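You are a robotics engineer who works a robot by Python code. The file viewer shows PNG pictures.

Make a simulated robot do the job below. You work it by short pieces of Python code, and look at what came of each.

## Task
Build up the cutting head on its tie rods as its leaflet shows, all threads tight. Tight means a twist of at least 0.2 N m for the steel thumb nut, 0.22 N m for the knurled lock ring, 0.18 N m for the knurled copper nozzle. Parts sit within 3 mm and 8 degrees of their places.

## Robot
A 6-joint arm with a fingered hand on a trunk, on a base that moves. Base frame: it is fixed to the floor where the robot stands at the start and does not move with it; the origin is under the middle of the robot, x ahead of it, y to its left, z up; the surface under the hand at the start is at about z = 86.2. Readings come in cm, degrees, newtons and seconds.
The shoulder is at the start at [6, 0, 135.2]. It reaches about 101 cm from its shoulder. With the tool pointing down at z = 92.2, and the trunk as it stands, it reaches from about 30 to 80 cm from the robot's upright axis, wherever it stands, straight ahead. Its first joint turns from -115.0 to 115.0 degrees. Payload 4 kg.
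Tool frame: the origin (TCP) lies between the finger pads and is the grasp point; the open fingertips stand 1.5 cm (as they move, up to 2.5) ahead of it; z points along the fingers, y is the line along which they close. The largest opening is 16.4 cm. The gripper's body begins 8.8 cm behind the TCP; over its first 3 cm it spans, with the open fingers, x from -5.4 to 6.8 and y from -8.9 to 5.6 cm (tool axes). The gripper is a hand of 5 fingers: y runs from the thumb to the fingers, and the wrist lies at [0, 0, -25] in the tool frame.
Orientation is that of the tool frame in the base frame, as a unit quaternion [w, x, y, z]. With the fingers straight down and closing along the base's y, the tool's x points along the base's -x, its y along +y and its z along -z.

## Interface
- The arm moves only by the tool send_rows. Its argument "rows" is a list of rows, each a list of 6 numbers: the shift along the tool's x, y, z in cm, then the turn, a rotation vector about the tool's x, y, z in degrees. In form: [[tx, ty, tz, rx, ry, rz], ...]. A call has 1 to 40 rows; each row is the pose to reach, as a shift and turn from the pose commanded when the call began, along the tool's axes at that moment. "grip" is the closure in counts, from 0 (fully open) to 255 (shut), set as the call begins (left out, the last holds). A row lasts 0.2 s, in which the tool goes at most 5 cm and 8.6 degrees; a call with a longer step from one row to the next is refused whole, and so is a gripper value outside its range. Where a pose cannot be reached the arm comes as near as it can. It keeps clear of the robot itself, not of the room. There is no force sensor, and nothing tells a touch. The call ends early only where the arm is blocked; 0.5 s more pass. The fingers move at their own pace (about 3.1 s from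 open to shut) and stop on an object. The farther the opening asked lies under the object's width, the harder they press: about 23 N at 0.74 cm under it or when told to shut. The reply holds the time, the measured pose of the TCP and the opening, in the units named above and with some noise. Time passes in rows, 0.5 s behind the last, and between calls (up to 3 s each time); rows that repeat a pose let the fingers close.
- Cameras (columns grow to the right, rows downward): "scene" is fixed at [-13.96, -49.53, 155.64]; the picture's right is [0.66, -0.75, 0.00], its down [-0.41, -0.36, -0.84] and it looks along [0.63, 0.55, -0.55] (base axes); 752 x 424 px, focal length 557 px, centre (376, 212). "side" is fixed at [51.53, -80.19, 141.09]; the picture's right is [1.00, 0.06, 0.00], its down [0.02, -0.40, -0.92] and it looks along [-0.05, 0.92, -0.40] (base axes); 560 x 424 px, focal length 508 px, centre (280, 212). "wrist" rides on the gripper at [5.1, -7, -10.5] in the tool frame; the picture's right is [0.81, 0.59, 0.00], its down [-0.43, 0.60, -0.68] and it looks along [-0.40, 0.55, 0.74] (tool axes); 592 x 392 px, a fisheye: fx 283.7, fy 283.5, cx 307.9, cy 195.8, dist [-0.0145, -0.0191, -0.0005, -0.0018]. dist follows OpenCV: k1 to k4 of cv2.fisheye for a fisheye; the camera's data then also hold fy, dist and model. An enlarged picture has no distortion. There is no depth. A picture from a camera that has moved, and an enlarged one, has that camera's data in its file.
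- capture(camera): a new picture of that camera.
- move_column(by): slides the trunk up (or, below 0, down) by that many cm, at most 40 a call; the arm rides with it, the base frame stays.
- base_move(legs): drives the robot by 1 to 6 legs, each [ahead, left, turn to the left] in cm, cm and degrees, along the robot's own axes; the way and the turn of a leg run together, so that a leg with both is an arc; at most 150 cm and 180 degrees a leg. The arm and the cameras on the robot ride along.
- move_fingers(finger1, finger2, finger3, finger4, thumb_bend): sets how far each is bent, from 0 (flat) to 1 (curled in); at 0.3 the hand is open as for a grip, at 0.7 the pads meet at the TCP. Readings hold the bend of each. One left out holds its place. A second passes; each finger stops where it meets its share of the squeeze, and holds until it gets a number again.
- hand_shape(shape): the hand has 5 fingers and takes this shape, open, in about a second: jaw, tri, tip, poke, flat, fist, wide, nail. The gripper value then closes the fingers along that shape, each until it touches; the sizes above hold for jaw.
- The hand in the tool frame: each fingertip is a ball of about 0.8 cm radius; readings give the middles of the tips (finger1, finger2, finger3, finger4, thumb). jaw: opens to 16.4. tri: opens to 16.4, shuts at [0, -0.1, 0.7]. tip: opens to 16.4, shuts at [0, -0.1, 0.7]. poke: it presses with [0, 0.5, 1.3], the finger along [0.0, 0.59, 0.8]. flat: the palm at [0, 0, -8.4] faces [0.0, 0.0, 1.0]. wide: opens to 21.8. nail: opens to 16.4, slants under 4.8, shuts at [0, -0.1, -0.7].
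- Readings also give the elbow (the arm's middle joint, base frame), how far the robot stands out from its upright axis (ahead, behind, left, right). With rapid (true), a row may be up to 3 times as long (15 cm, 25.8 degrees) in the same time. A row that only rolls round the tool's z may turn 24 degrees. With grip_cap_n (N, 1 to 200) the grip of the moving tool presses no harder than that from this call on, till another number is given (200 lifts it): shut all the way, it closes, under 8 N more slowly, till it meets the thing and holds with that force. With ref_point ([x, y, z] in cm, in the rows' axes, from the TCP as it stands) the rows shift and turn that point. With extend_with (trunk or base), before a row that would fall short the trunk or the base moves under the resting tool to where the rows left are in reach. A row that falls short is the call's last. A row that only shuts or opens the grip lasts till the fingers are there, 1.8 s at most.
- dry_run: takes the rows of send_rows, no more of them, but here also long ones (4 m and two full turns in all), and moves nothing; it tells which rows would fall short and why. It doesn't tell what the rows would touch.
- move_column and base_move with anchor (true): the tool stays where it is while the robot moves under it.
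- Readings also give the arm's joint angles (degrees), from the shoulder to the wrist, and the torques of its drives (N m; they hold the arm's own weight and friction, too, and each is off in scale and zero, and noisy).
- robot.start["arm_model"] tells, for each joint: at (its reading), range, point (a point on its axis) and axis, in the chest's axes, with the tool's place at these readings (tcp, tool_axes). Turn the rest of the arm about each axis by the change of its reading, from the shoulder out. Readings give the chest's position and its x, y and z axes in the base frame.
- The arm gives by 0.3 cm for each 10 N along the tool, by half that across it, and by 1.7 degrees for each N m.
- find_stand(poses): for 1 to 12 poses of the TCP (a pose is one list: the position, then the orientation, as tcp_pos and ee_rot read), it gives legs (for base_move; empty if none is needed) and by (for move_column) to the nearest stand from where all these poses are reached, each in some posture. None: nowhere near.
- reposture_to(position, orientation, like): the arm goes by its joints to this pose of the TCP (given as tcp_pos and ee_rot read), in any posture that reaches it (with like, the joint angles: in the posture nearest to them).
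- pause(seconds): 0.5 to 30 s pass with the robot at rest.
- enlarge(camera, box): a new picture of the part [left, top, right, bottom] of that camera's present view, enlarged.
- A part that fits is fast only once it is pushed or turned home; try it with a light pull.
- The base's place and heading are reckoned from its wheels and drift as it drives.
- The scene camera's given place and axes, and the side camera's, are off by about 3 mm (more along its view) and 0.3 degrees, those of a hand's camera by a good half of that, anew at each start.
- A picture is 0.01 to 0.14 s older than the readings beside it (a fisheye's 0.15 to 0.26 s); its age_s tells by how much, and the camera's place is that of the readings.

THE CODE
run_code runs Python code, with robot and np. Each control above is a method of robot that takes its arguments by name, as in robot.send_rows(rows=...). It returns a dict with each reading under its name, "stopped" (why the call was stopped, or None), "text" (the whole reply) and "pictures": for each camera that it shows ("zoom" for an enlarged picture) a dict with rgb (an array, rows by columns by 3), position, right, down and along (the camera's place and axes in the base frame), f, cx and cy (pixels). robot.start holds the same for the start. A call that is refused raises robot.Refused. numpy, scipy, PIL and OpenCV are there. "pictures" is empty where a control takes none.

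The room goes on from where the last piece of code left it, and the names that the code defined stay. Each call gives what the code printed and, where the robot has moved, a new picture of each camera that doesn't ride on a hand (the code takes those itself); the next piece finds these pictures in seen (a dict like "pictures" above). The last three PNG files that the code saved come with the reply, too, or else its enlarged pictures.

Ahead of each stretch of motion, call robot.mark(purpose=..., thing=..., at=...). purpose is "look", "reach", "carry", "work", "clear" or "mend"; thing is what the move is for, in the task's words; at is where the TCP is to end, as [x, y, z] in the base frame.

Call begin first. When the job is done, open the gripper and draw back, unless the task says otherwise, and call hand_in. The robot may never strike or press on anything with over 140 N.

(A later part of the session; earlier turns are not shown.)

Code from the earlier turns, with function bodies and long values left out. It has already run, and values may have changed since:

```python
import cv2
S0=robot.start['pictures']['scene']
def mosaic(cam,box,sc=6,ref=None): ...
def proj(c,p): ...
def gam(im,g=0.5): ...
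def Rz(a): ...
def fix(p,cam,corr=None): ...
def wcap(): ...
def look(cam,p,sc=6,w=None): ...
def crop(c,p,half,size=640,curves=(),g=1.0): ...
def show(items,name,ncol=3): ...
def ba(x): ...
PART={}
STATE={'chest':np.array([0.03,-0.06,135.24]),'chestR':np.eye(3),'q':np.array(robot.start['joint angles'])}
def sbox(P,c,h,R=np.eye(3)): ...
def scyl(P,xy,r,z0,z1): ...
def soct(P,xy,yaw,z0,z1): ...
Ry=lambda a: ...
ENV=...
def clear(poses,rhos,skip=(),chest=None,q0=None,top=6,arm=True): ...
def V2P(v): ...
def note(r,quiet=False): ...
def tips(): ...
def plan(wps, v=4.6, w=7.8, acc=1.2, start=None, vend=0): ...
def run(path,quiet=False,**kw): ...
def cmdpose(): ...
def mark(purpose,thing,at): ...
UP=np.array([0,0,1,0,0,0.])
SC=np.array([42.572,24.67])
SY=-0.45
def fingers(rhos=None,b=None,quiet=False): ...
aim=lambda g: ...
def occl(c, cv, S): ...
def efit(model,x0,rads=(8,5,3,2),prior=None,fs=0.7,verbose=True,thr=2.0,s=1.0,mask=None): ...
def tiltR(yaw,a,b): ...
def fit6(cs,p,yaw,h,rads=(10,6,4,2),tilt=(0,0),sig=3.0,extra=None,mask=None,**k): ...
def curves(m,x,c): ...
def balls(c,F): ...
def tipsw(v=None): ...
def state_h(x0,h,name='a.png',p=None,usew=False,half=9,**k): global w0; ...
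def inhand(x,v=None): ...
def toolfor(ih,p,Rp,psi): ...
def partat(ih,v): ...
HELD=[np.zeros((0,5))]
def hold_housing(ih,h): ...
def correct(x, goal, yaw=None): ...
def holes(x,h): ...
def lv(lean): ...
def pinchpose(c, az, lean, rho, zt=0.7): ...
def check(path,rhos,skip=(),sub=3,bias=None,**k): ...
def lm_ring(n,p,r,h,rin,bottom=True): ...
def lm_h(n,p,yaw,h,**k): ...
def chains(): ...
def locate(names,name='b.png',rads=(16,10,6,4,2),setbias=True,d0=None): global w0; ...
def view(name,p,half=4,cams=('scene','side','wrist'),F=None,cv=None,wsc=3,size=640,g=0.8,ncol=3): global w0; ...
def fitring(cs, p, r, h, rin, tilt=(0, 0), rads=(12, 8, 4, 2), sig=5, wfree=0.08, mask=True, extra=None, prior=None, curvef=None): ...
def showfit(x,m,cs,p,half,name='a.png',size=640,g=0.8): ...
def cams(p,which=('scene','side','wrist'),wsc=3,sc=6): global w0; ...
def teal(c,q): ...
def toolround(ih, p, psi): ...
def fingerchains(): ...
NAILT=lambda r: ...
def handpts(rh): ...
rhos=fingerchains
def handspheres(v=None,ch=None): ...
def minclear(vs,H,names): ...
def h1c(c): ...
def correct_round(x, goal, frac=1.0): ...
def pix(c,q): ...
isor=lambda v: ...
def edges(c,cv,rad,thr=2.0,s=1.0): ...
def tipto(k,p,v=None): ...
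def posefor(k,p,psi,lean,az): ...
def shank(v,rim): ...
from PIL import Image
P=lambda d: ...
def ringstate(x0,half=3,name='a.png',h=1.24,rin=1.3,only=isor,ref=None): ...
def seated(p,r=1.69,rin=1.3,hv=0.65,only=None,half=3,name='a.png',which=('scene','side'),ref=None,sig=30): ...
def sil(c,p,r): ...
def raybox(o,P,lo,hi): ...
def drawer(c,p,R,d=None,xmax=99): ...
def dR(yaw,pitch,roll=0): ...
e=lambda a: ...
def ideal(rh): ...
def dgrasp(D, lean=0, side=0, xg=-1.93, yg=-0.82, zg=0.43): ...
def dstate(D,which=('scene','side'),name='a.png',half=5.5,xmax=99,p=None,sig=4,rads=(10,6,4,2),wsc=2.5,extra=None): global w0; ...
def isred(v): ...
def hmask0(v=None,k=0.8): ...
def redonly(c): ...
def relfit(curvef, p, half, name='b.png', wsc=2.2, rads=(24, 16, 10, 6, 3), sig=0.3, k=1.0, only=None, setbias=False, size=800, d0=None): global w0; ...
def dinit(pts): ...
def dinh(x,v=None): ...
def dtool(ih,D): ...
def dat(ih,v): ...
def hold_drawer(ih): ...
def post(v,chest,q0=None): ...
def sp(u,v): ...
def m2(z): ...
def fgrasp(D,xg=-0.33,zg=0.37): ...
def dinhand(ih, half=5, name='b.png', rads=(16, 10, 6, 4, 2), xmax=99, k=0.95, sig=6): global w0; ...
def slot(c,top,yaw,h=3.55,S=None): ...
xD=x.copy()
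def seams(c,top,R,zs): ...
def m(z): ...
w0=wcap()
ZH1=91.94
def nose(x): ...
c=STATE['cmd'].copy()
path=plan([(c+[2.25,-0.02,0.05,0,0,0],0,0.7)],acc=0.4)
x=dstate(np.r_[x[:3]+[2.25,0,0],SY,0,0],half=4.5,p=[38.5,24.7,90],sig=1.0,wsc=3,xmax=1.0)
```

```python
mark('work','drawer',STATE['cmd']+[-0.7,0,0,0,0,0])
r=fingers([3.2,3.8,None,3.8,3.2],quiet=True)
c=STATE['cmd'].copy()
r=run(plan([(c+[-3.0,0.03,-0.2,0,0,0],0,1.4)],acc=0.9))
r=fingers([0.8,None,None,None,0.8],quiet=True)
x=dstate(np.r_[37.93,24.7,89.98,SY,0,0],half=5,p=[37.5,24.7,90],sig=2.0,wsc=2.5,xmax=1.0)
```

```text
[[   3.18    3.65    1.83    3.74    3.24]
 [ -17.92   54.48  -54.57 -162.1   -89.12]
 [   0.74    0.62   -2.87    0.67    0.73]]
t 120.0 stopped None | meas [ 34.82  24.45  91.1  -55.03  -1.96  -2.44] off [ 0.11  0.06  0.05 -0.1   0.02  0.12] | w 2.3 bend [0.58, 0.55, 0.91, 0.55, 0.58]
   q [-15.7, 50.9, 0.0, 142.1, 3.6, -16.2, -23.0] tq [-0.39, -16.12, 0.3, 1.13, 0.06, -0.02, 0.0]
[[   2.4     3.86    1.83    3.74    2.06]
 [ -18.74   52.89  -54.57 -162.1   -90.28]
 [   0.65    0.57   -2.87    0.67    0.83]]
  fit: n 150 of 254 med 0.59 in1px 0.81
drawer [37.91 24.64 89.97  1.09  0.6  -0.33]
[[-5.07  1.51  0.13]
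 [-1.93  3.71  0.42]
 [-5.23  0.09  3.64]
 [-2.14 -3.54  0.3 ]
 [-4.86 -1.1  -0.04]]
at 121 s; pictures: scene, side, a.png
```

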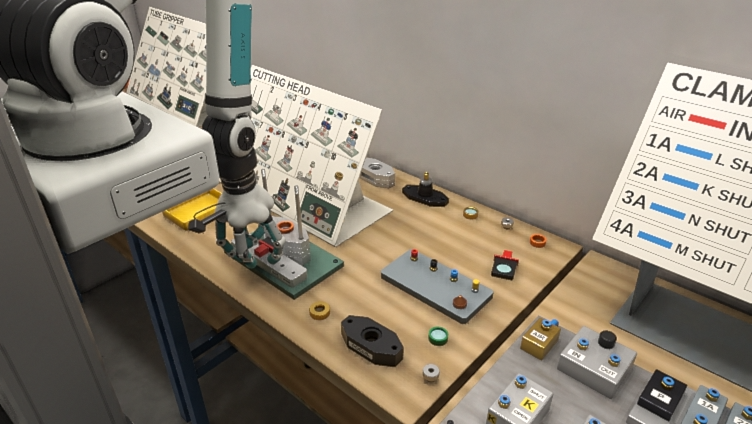

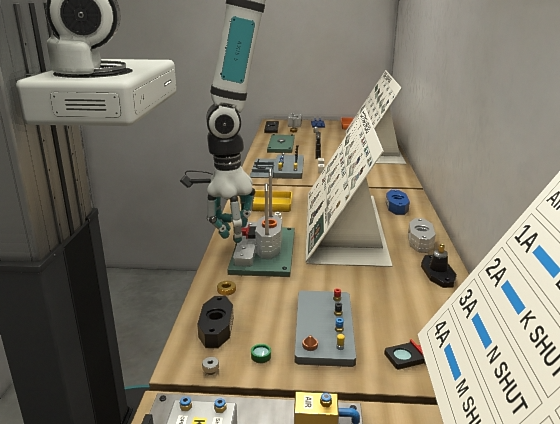

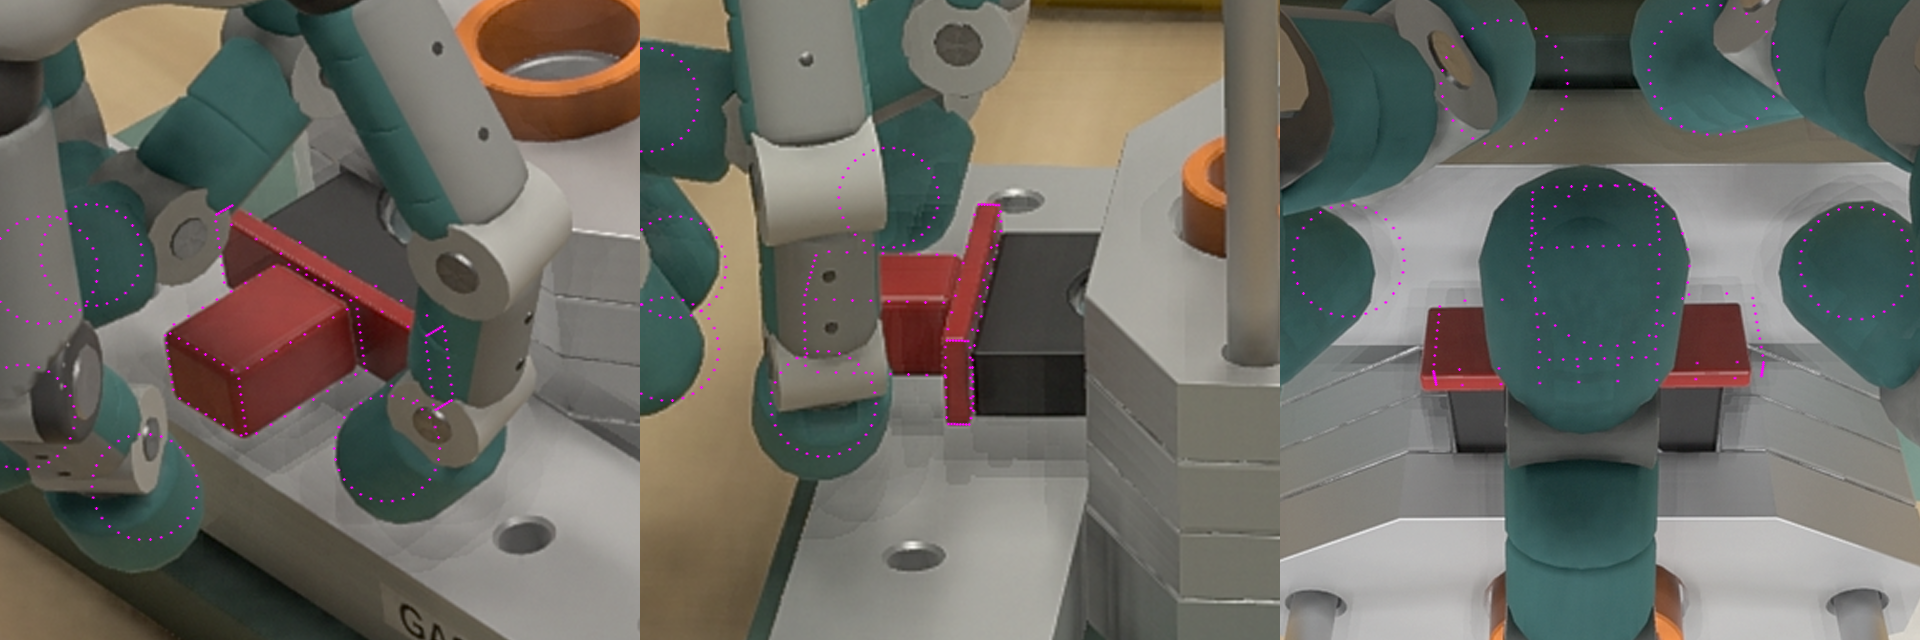

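```python
c=STATE['cmd'].copy()
path=plan([(c+[0.5,0,0,0,0,0],0,0.15),(c+[2.6,-0.02,0.05,0,0,0],0,0.45)],acc=0.3)
r=run(path,grip_cap_n=14); print(tips())
x=dstate(np.r_[39.7,24.67,89.98,SY,0,0],half=5,p=[38.5,24.7,90],sig=2.0,wsc=2.5,xmax=0.05)
```

```text
t 123.5 stopped None | meas [ 37.11  24.43  91.09 -55.08  -1.91  -2.29] off [-0.2   0.06 -0.01 -0.15  0.07  0.27] | w 0.0 bend [0.67, 0.55, 0.91, 0.55, 0.7]
   q [-14.3, 50.3, 0.0, 138.9, 4.2, -12.2, -25.0] tq [0.58, -18.73, 0.52, -0.85, 0.27, -0.57, -0.06]
[[   1.22    3.86    1.83    3.74    0.93]
 [ -20.67   52.89  -54.57 -162.1   -90.62]
 [   0.9     0.57   -2.87    0.67    0.65]]
  fit: n 86 of 251 med 0.49 in1px 0.81
drawer [39.66 24.59 90.15  0.97  1.19  2.23]
[[-3.29  0.77 -0.24]
 [-1.08  3.74  0.13]
 [-4.41  0.26  3.47]
 [-1.28 -3.51  0.32]
 [-3.08 -0.45  0.07]]
at 123 s; pictures: scene, side, a.png
```

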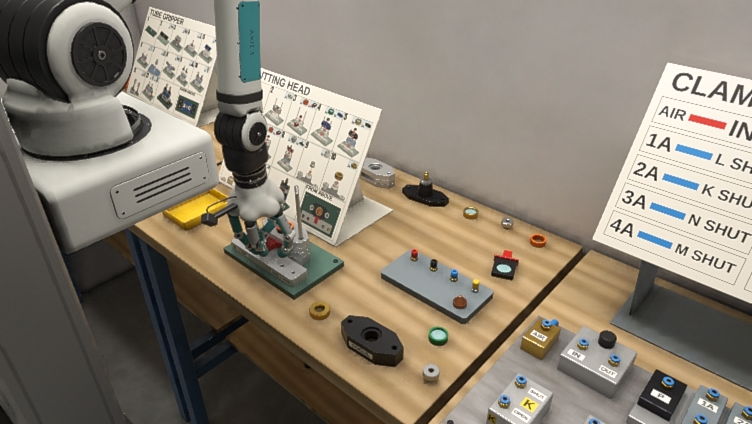

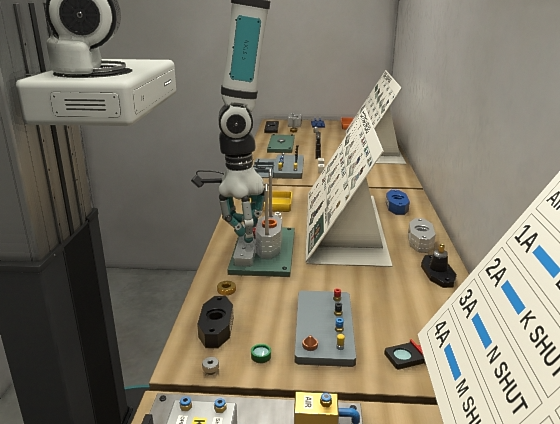

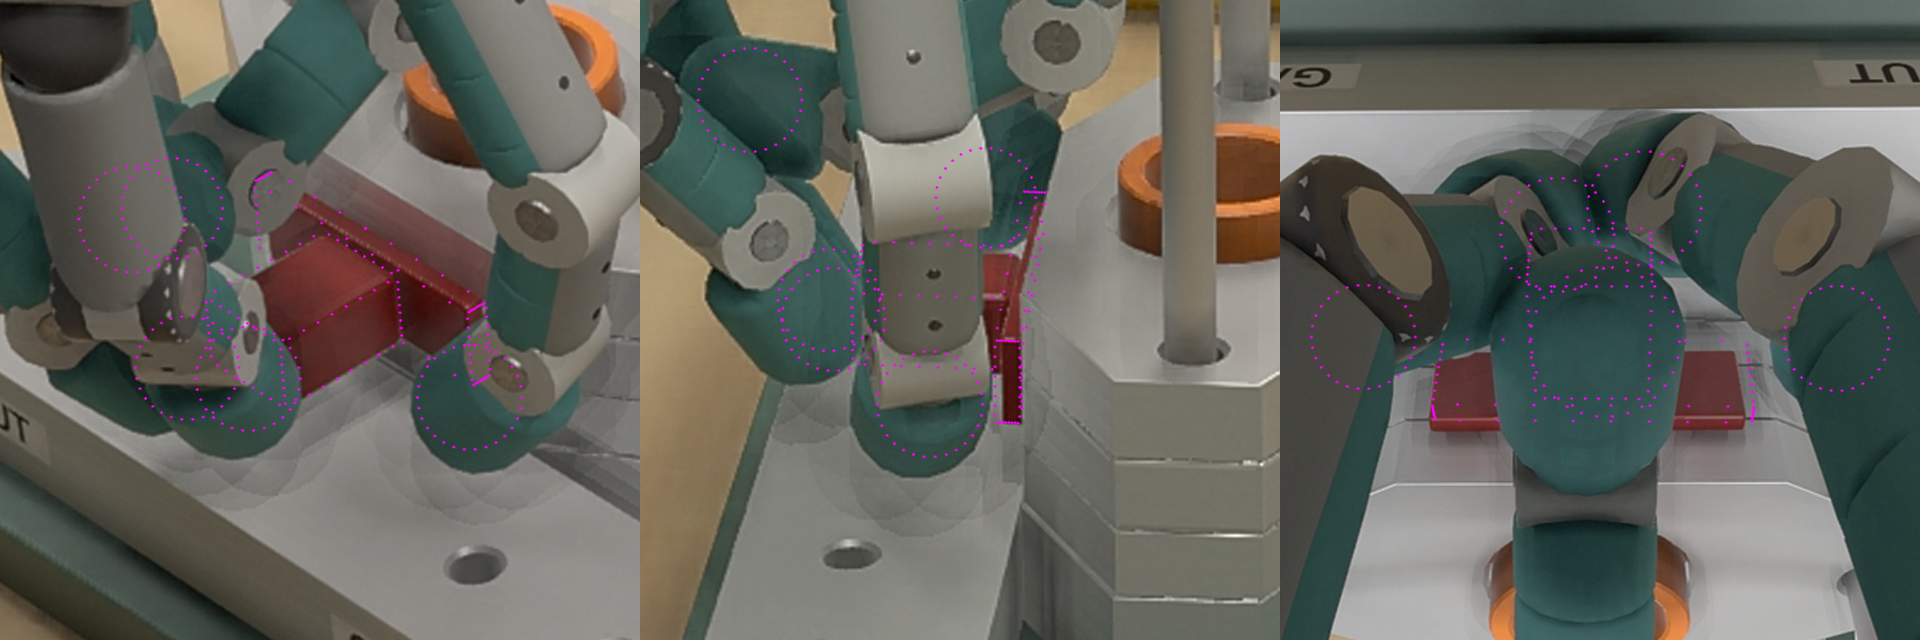

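```python
def snap(p,half=2.2,which=('scene','side'),wsc=4):
    cs=cams(p,which=which,wsc=wsc); return [crop(c,p,half,480,g=0.8) for c in cs]
A=snap(np.array([39.4,23,90.3]))
r=run([STATE['cmd']+[0.22,0,0,0,0,0],STATE['cmd']+[0.42,0,0,0,0,0]]); print(tips())
B=snap(np.array([39.4,23,90.3])); show(A+B,'a.png',ncol=4)
```

```text
t 124.4 stopped None | meas [ 37.3   24.39  91.21 -55.18  -1.81  -2.24] off [-0.43  0.02  0.11 -0.25  0.17  0.33] | w 0.0 bend [0.67, 0.55, 0.91, 0.55, 0.7]
   q [-14.2, 50.2, 0.0, 138.5, 4.4, -11.5, -25.2] tq [0.83, -20.55, 0.21, -2.66, 0.43, -1.78, -0.09]
[[   1.22    3.86    1.83    3.74    0.9 ]
 [ -20.67   52.89  -54.57 -162.1   -89.36]
 [   0.9     0.57   -2.87    0.67    0.82]]
at 124 s; pictures: scene, side, a.png
```

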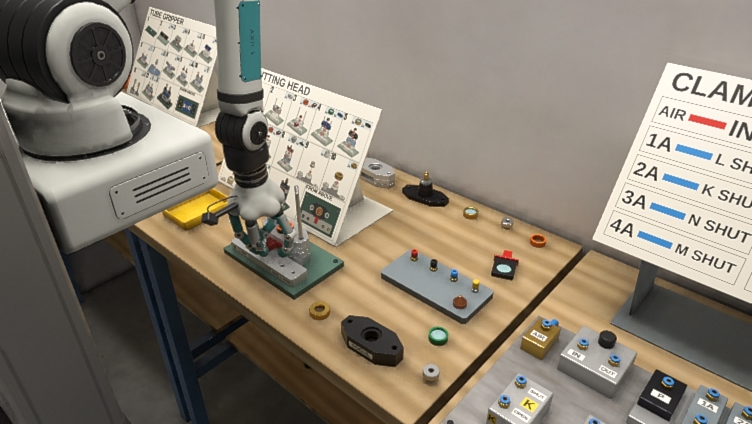

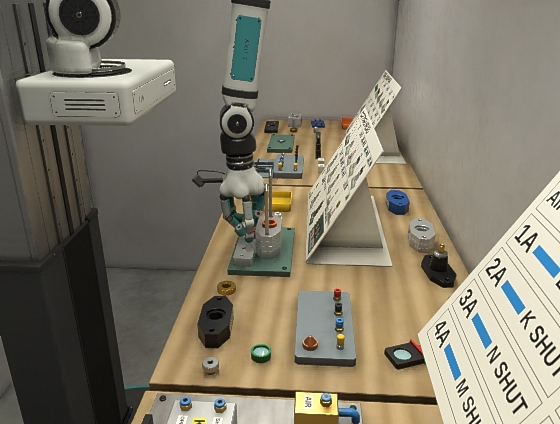

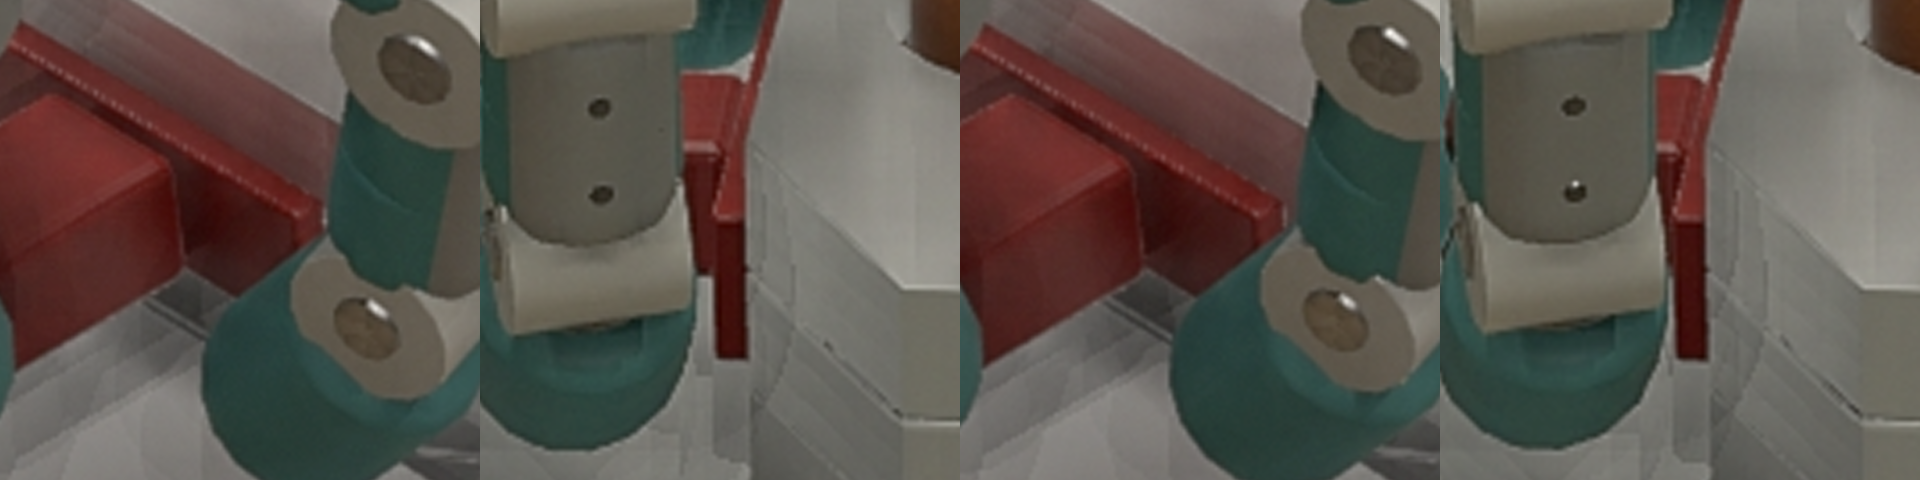

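```python
ENV['drawerA']=lambda P:np.minimum(sbox(P,np.array([39.65,24.67,90.2]),np.array([0.2,2.5,0.72])),sbox(P,np.array([38.27,24.68,90.12]),np.array([1.2,0.87,0.63])))
ENV['ring1']=lambda P:scyl(P,SC+np.array([0.1,0]),1.75,ZH1,ZH1+0.82)
def tgrasp(top,yaw,below=0.75,off=0.38):
    # tri grip across the flats: thumb on the front (-x) flat
    return np.r_[np.array(top[:3])+Rz(yaw)@[off,0,0.7-below],yaw-90,0,0]
gb=tgrasp(PART['blue'][:3],PART['blue'][3]); RT=['w',5,5,'w',5]
pl=tgrasp([SC[0],SC[1],ZH1+3.35],SY); hv=pl+UP*13
ch=STATE['chest'].copy()
for b in ((7,30),(8,35),(10,38)):
    for dz in (0,-8,8):
        c=np.r_[b,ch[2]+dz]; print(b,dz,'hover',post(hv,c).round(0),'place',post(pl,c).round(0))
        clear([V2P(gb)],RT,skip=('blue','chest'),chest=c,q0=post(gb,c),top=4)
```

```text
(7, 30) 0 hover [ 10.  16.   0. 145.   0.  20. -10.] place [ 10.  42.   0. 138.  71.   0. -80.]
 clear: [(1.36, 'prop', 'thumb', 0), (1.37, 'foot', 'thumb', 0), (1.43, 'table', 'f2', 0), (3.57, 'wall', 'f3', 0)]
 q end [-21.  84.   0.  47.   0.  48.  20.] min [-21.  84.   0.  47.   0.  48.  20.] max [-21.  84.   0.  47.   0.  48.  20.] ik err 0.00
(7, 30) -8 hover [ 10.   1.   0. 145.   0.  34. -10.] place [ 10.  26.   0. 143.   0.  11. -10.]
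 clear: [(1.36, 'prop', 'thumb', 0), (1.37, 'foot', 'thumb', 0), (1.43, 'table', 'f2', 0), (3.53, 'leaflet', 'forearm', 0)]
 q end [-21.  73.   0.  57.   0.  50.  20.] min [-21.  73.   0.  57.   0.  50.  20.] max [-21.  73.   0.  57.   0.  50.  20.] ik err 0.00
(7, 30) 8 hover [ 10.  32.   0. 141.   1.   7. -10.] place [ 10.  58.   0. 130.  -1.  -7.  -9.]
 clear: [(1.36, 'prop', 'thumb', 0), (1.37, 'foot', 'thumb', 0), (1.43, 'table', 'f2', 0), (3.19, 'leaflet', 'forearm', 0)]
 q end [-21. 101.   0.  26.   0.  53.  20.] min [-21. 101.   0.  26.   0.  53.  20.] max [-21. 101.   0.  26.   0.  53.  20.] ik err 0.00
(8, 35) 0 hover [ 19.  16.   0. 144.   0.  20. -19.] place [ 19.  42.   0. 137.   9.   0. -28.]
 clear: [(1.36, 'prop', 'thumb', 0), (1.37, 'foot', 'thumb', 0), (1.43, 'table', 'f2', 0), (3.57, 'wall', 'f3', 0)]
 q end [-17.  79.   0.  58.   0.  43.  16.] min [-17.  79.   0.  58.   0.  43.  16.] max [-17.  79.   0.  58.   0.  43.  16.] ik err 0.00
(8, 35) -8 hover [ 19.   1.   0. 144.   0.  35. -19.] place [ 19.  26.   0. 142.   0.  11. -19.]
 clear: [(1.36, 'prop', 'thumb', 0), (1.37, 'foot', 'thumb', 0), (1.43, 'table', 'f2', 0), (3.57, 'wall', 'f3', 0)]
 q end [-17.  68.   0.  66.   0.  45.  16.] min [-17.  68.   0.  66.   0.  45.  16.] max [-17.  68.   0.  66.   0.  45.  16.] ik err 0.00
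(8, 35) 8 hover [ 19.  32.   0. 141.   1.   7. -20.] place [ 19.  58.   0. 129.  -1.  -7. -18.]
 clear: [(1.36, 'prop', 'thumb', 0), (1.37, 'foot', 'thumb', 0), (1.43, 'table', 'f2', 0), (3.57, 'wall', 'f3', 0)]
 q end [-17.  93.   0.  44.   0.  44.  16.] min [-17.  93.   0.  44.   0.  44.  16.] max [-17.  93.   0.  44.   0.  44.  16.] ik err 0.00
(10, 38) 0 hover [ 26.  16.   0. 145.   0.  19. -26.] place [ 26.  42.   0. 138.  -9.  -0. -17.]
 clear: [(1.36, 'prop', 'thumb', 0), (1.37, 'foot', 'thumb', 0), (1.43, 'table', 'f2', 0), (3.57, 'wall', 'f3', 0)]
 q end [-15.  75.   0.  67.   0.  38.  14.] min [-15.  75.   0.  67.   0.  38.  14.] max [-15.  75.   0.  67.   0.  38.  14.] ik err 0.00
(10, 38) -8 hover [ 26.   0.   0. 145.   0.  34. -26.] place [ 26.  26.   0. 144.   0.  11. -26.]
 clear: [(1.36, 'prop', 'thumb', 0), (1.37, 'foot', 'thumb', 0), (1.43, 'table', 'f2', 0), (3.57, 'wall', 'f3', 0)]
 q end [-15.  64.   0.  74.   0.  41.  14.] min [-15.  64.   0.  74.   0.  41.  14.] max [-15.  64.   0.  74.   0.  41.  14.] ik err 0.00
(10, 38) 8 hover [ 26.  32.   0. 142.   1.   6. -26.] place [ 26.  58.   0. 130.  -1.  -8. -25.]
 clear: [(1.36, 'prop', 'thumb', 0), (1.37, 'foot', 'thumb', 0), (1.43, 'table', 'f2', 0), (3.57, 'wall', 'f3', 0)]
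 q end [-15.  88.   0.  55.   0.  37.  14.] min [-15.  88.   0.  55.   0.  37.  14.] max [-15.  88.   0.  55.   0.  37.  14.] ik err 0.00
at 124 s; pictures: none, as the robot has not moved
```

```python
c=STATE['cmd'].copy(); out=np.r_[33.6,24.6,93.0,-58,0,0]
path=plan([(c+[-2.2,0,0.1,0,0,0],1.5,1.6),(out,0)],acc=0.9); check(path,rhos(),top=4)
clear([V2P(out+np.array([4.35*t,17.2*t,0,0,0,0])) for t in np.linspace(0,1,30)],rhos(),arm=False,top=3,skip=('chest',))
```

```text
rows 5 | every row is in reach
 clear: [(-0.76, 'drawerA', 'thumb', 0), (0.29, 'stack', 'f2', 0), (0.85, 'manifold', 'f1', 0), (1.12, 'ring1', 'f3', 0)]
 q end [-16.  47.   0. 143.  -1. -10. -15.] min [-16.  47.   0. 137.  -1. -13. -25.] max [-14.  51.   0. 143.   4. -10. -15.] ik err 0.00
 clear: [(-0.12, 'rod2', 'palm', 11), (1.29, 'drawerA', 'f4', 8), (2.61, 'stack', 'f4', 14)]
at 124 s; pictures: scene, side
```

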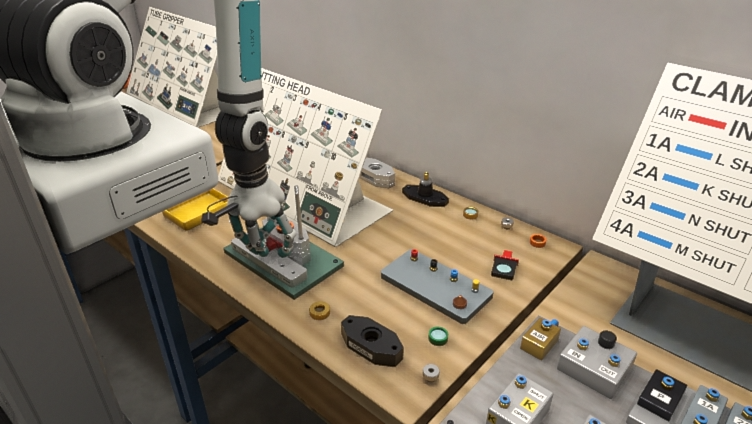

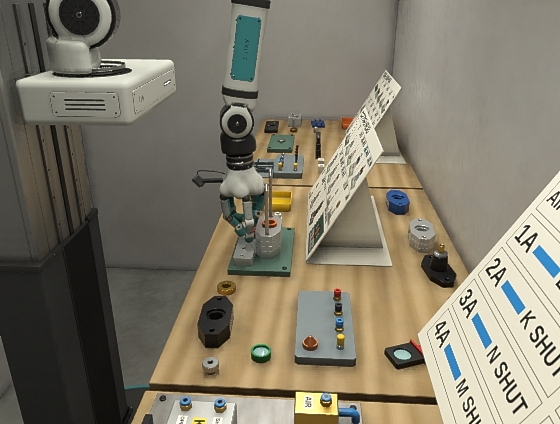

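```python
out=np.r_[37,38.5,114,-89.7,0,0]
path=plan([(c+[-2.6,0,0.1,0,0,0],1.5,1.8),(np.r_[32.6,29,93.5,-60,0,0],3,3.5),(np.r_[33,38,98,-70,0,0],6),(out,0)],acc=1.0); check(path,rhos(),top=5,skip=('drawerA',))
clear([V2P(v+STATE['bias']) for v in path[2:]],rhos(),arm=False,top=3)
```

```text
rows 12 | every row is in reach
 clear: [(0.29, 'stack', 'f2', 0), (0.85, 'manifold', 'f1', 0), (1.12, 'ring1', 'f3', 0), (1.2, 'rod1', 'palm', 0), (1.22, 'rod2', 'palm', 0)]
 q end [-37.  10.   0. 138.   0.  32.  37.] min [-40.  10.   0. 137.  -4. -14. -25.] max [-14.  51.   0. 142.   5.  32.  37.] ik err 0.00
 clear: [(1.43, 'drawerA', 'f4', 0), (2.17, 'manifold', 'f4', 0), (2.35, 'rod2', 'palm', 2)]
at 124 s; pictures: scene, side
```

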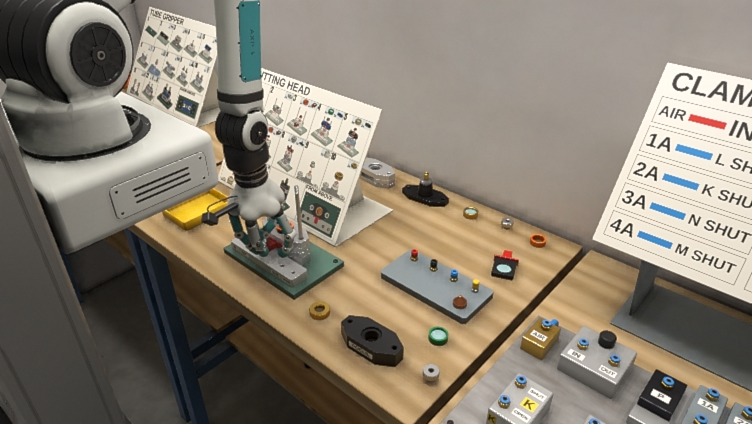

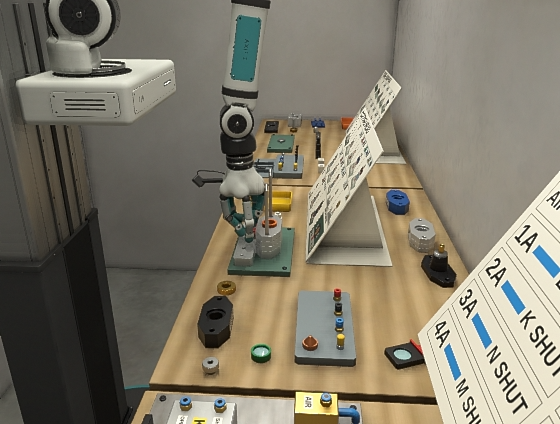

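```python
mark('clear','drawer',out)
r=run(path,grip_cap_n=12)
mark('reach','blue housing',gb)
def base(ahead,left,turn=0,**kw):
    r=robot.base_move(legs=[[ahead,left,turn]],**kw)
    if not kw.get('anchor'): STATE['cmd']=STATE['cmd']+[ahead,left,0,turn,0,0]
    note(r); STATE['cmd']=cmdpose(); print('base',r['robot x, y, heading'],'cmd',STATE['cmd']); return r
r=base(4.3,17.2)
r=robot.hand_shape(shape='tri'); note(r); print(tips())
cs=view('a.png',[39.5,24.7,91],half=5,cams=('scene','side'),size=800)
Image.fromarray(gam(w0['rgb'],0.8)).resize((1184,784),Image.LANCZOS).save('b.png')
```

```text
t 127.2 stopped None | meas [ 36.92  38.51 113.91 -89.43  -0.16  -0.16] off [-0.08  0.01 -0.09  0.27 -0.16 -0.16] | w 0.0 bend [0.67, 0.55, 0.91, 0.55, 0.7]
   q [-37.4, 9.3, 0.0, 138.9, -0.2, 31.7, 36.8] tq [-0.59, -12.66, 0.43, -3.69, 0.08, 0.04, 0.03]
t 129.2 stopped None | meas [ 41.25  56.04 113.96 -89.84   0.    -0.  ] off [-0.05  0.34 -0.04 -0.14  0.   -0.  ] | w 0.0 bend [0.67, 0.55, 0.91, 0.55, 0.7]
   q [-37.3, 9.4, 0.0, 138.7, -0.1, 32.0, 37.0] tq [-0.15, -13.02, 0.18, -3.79, 0.33, -0.01, -0.05]
base [8.05, 35.42, -0.2] cmd [ 41.25  55.98 113.91 -89.77  -0.15   0.11]
t 130.1 stopped None | meas [ 41.27  55.84 113.91 -89.84   0.    -0.  ] off [ 0.02 -0.14  0.   -0.06  0.15 -0.11] | w 16.34 bend [0.12, 0.31, 0.33, 0.08, 0.31]
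   q [-37.3, 9.4, 0.0, 138.7, 0.0, 32.0, 37.0] tq [-0.06, -12.77, 0.32, -3.87, 0.27, 0.0, -0.01]
[[  11.13    8.83    8.36   11.47    8.77]
 [ -17.83   54.08  126.39 -161.6   -89.67]
 [  -0.35    0.72    0.84   -0.81    0.83]]
at 130 s; pictures: scene, side, a.png, b.png
```

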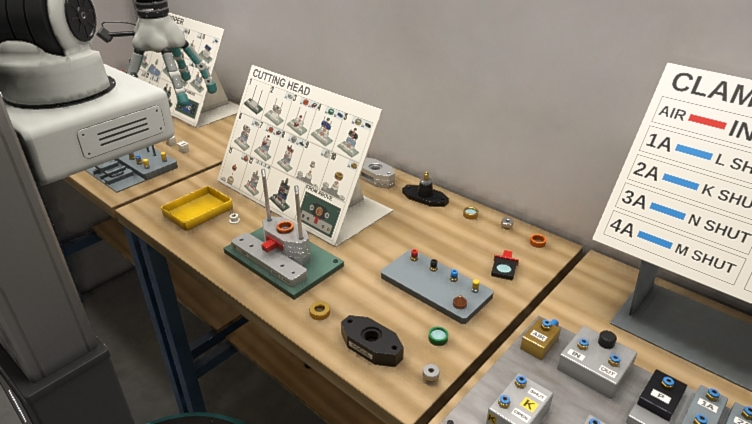

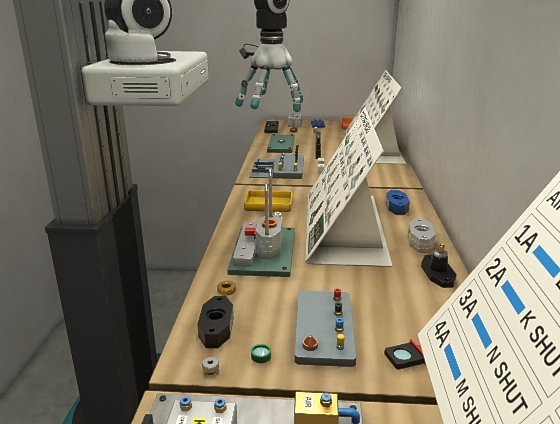

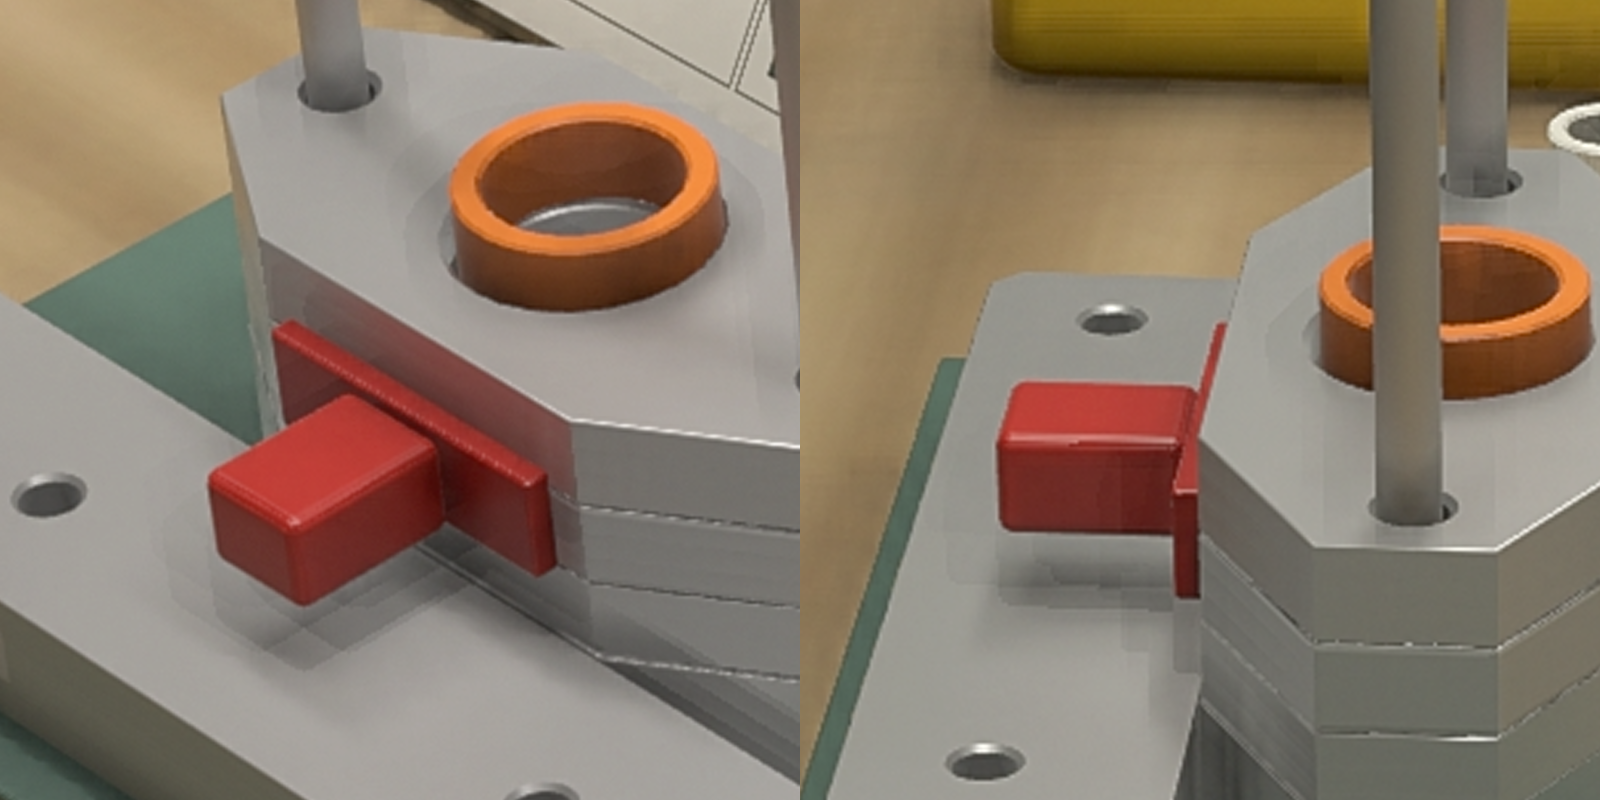

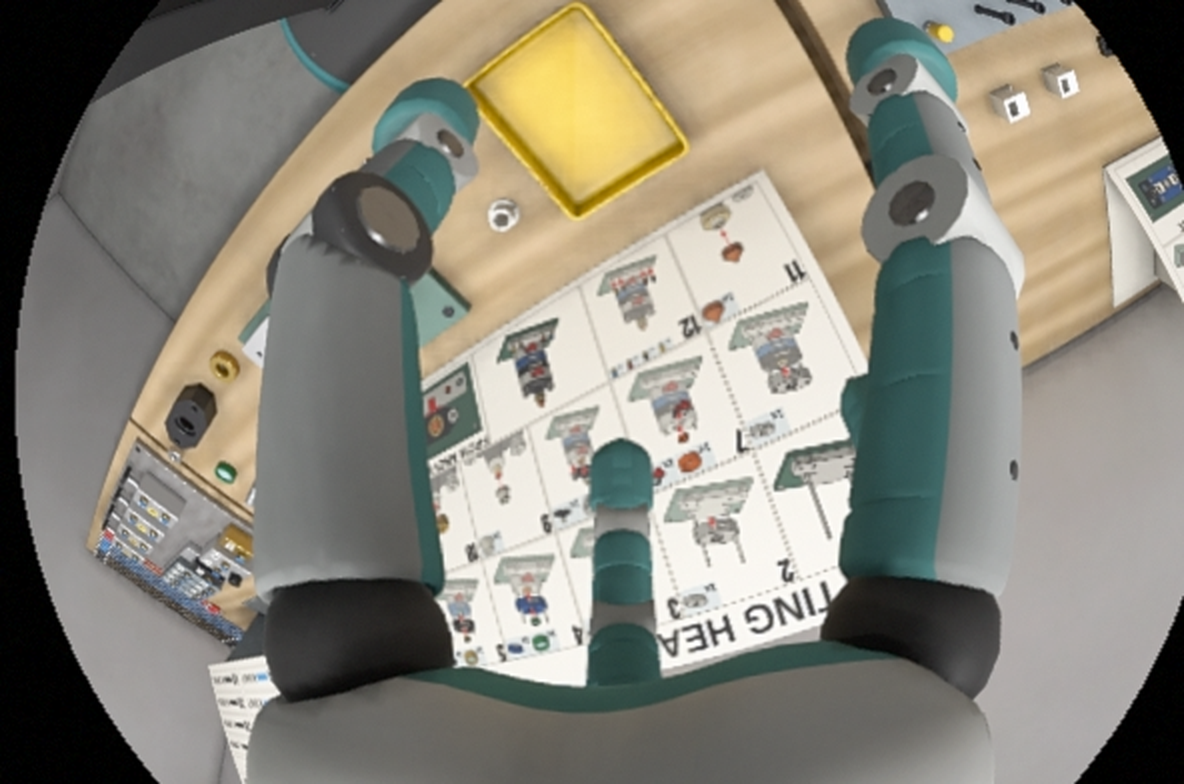

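```python
cS0=fix(S0,'scene')
im=mosaic('scene',[212,60,390,250],sc=6)
# rectify the leaflet
cor=np.array([[66.25,61.7,111.6],[66.25,19.5,111.6],[51.25,19.5,85.1],[51.25,61.7,85.1]])
uv=(proj(cS0,cor)-[212,60])*6
Hm=cv2.getPerspectiveTransform(uv.astype(np.float32),np.float32([[0,0],[1900,0],[1900,1370],[0,1370]]))
Image.fromarray(cv2.warpPerspective(im,Hm,(1900,1370),flags=cv2.INTER_CUBIC)).save('a.png')
w0=wcap()
LP=lambda s,t:cor[0]+(cor[1]-cor[0])*s+(cor[3]-cor[0])*t
def rectw(s0,s1,t0,t1,sc=5,W=800):
    c=look('wrist',LP((s0+s1)/2,(t0+t1)/2),sc=sc,w=w0); Hh=int(W*(t1-t0)*30.4/((s1-s0)*42.2))
    uv=proj(c,np.array([LP(s0,t0),LP(s1,t0),LP(s1,t1),LP(s0,t1)])); M=cv2.getPerspectiveTransform(uv.astype(np.float32),np.float32([[0,0],[W,0],[W,Hh],[0,Hh]]))
    return cv2.warpPerspective(np.asarray(c['rgb']).astype(np.uint8),M,(W,Hh),flags=cv2.INTER_CUBIC)
Image.fromarray(np.hstack([rectw(0.56,0.8,0.08,0.42,sc=6),rectw(0.76,1.0,0.08,0.42,sc=6)])).save('b.png')
```

```text
at 130 s; pictures: a.png, b.png
```

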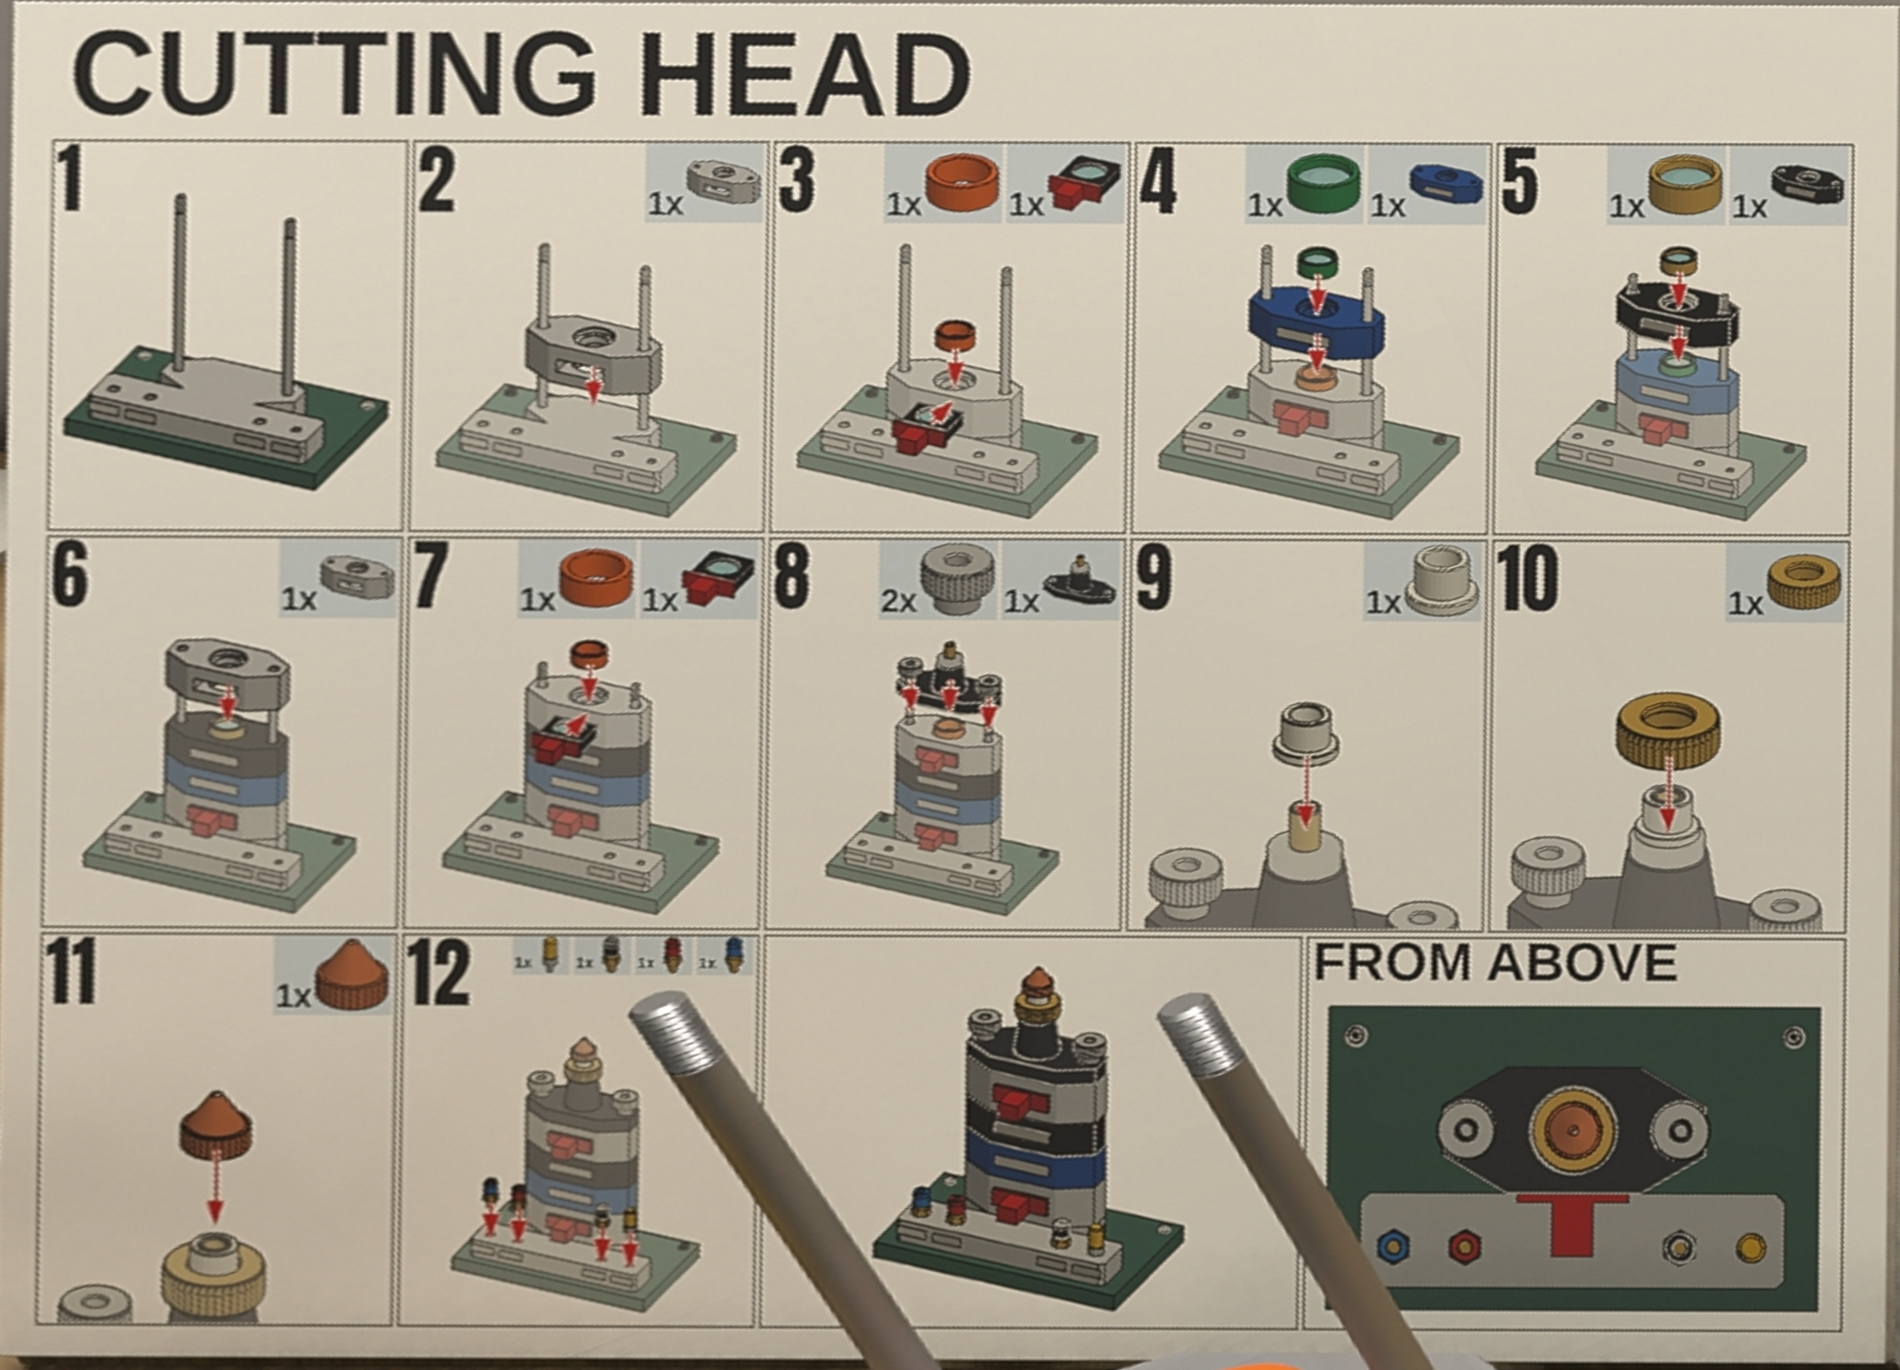

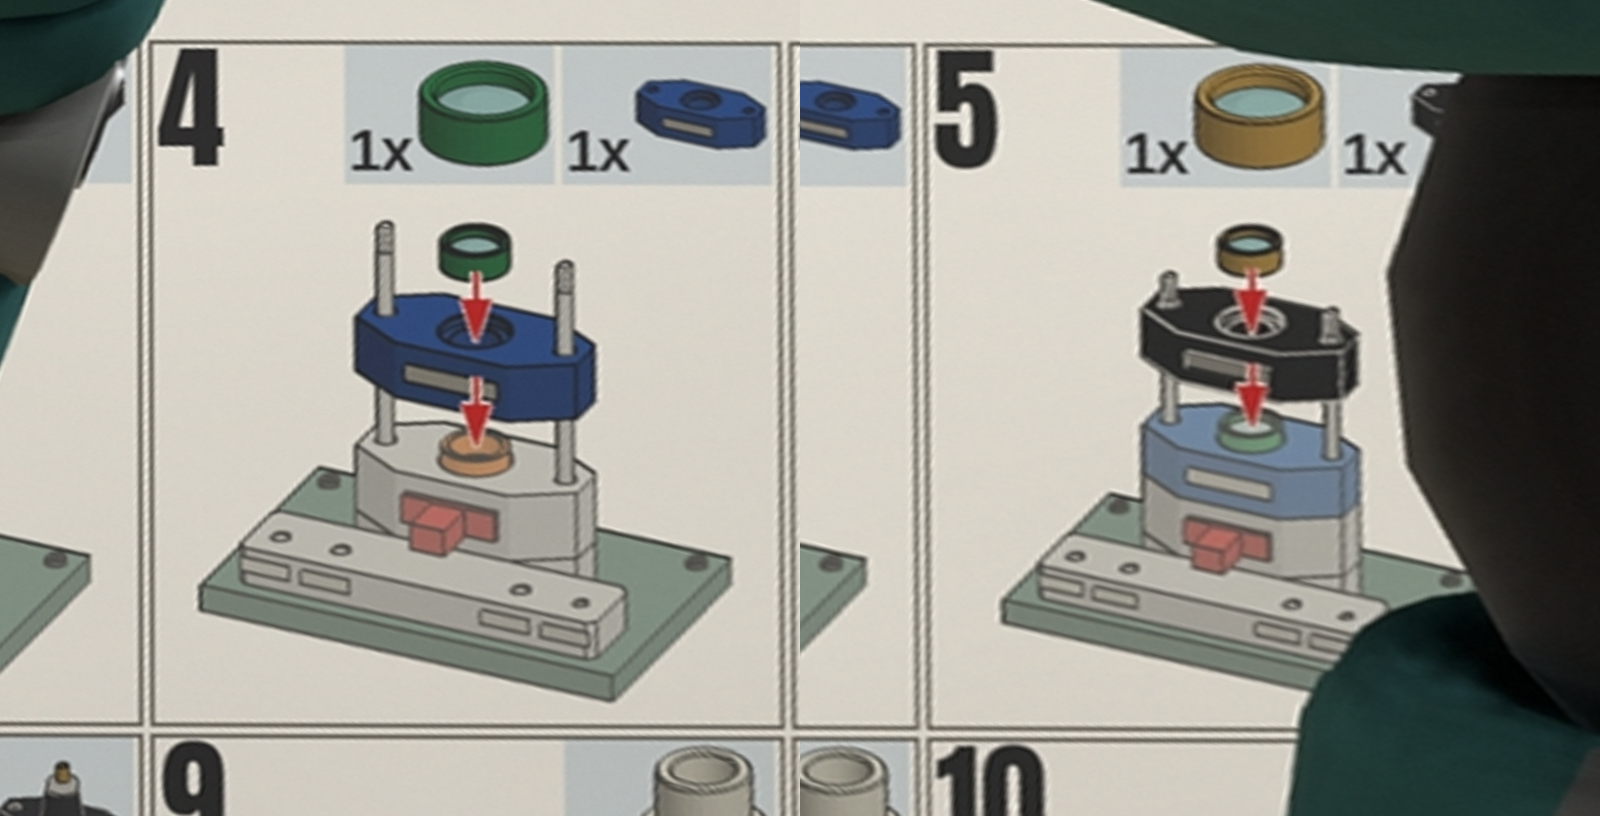

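```python
def rho2g(r): return int(round(np.clip((9-r)/8.2*255,0,255)))
STATE['bias']=np.array([0,0.25,0,0,0,0.])
ENV['leaflet']=lambda P:sbox(P,np.array([58.8,40.6,98.35]),np.array([0.3,21.3,15.3]),Ry(29.5))
top=gb+[1.7,0,27.5,0,0,0]
path=plan([(aim(np.r_[58,55,117.5,gb[3:]]),8),(aim(top+[0,0,1.5,0,0,0]),3),(aim(top-UP*2),0)]); check(path,['w',7,7,'w',7],top=4)
clear([V2P(top-UP*z) for z in range(2,15)],RT,arm=False,top=3,skip=('chest',))
print(top, rho2g(5))
```

```text
rows 13 | every row is in reach
 clear: [(1.42, 'wall', 'f3', 39), (3.12, 'prop', 'f3', 18), (3.8, 'leaflet', 'thumb', 28), (10.94, 'chest', 'palm', 0)]
 q end [-16.  53.   0.  68.   0.  60.  16.] min [-37.  10.   0.  68.   0.  32.  16.] max [-16.  53.   0. 138.   0.  61.  37.] ik err 0.00
 clear: [(1.87, 'wall', 'f3', 0), (2.87, 'leaflet', 'cam', 12), (6.72, 'prop', 'thumb', 12)]
[ 78.61  53.81 115.47 -89.73   0.     0.  ] 124
at 130 s; pictures: scene, side
```

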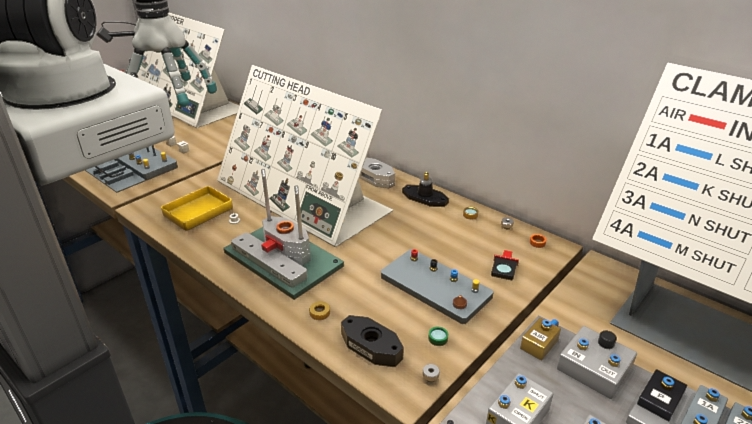

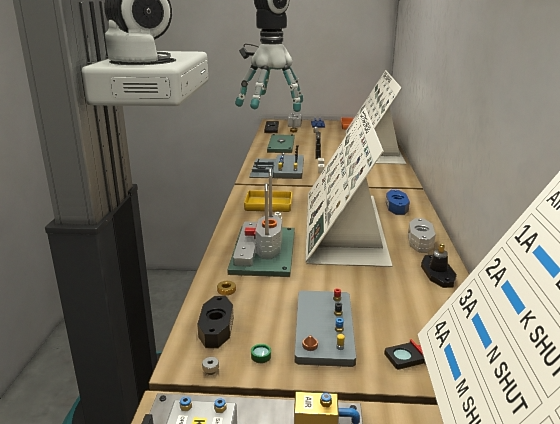

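```python
top=gb+[1.2,0,27.5,0,0,0]
path=plan([(aim(np.r_[58,55,117.5,gb[3:]]),8),(aim(top+[0,0,1.5,0,0,0]),3),(aim(top-UP*2),0)])
r=run(path,grip=124,grip_cap_n=25); print(tips())
B=PART['blue']; lm_h('blue',B[:3],B[3],2.98); A_=PART['greyA']; lm_h('greyA',A_[:3],A_[3],3.5)
tr=locate(['blue','greyA'],rads=(24,16,10,6,4,2))
clear([V2P(tr-UP*z) for z in range(0,13)],rhos(),arm=False,top=3,skip=('chest',))
```

```text
t 133.1 stopped None | meas [ 78.18  53.64 113.6  -89.84   0.     0.16] off [ 0.07  0.08  0.13 -0.11  0.    0.16] | w 8.5 bend [0.08, 0.5, 0.5, 0.0, 0.49]
   q [-16.1, 51.2, 0.0, 69.7, -0.1, 59.2, 15.8] tq [-0.44, -26.99, -0.07, -5.25, 0.19, -0.05, 0.02]
[[  11.51    5.      5.04   11.83    4.91]
 [ -17.76   53.7   125.8  -162.28  -89.65]
 [  -0.71    0.68    0.57   -1.07    0.61]]
  fit: n 168 of 340 med 0.34 in1px 0.85
  camera moved by [0.03 0.09 0.24 0.15 0.46 0.39] 
  true [ 78.2   53.62 113.74 -89.42  -0.01   0.65] true-cmd [ 0.09  0.06  0.27  0.31 -0.01  0.65]
 clear: [(2.09, 'wall', 'f3', 0), (2.63, 'leaflet', 'cam', 12), (6.43, 'prop', 'thumb', 12)]
at 133 s; pictures: scene, side, b.png
```

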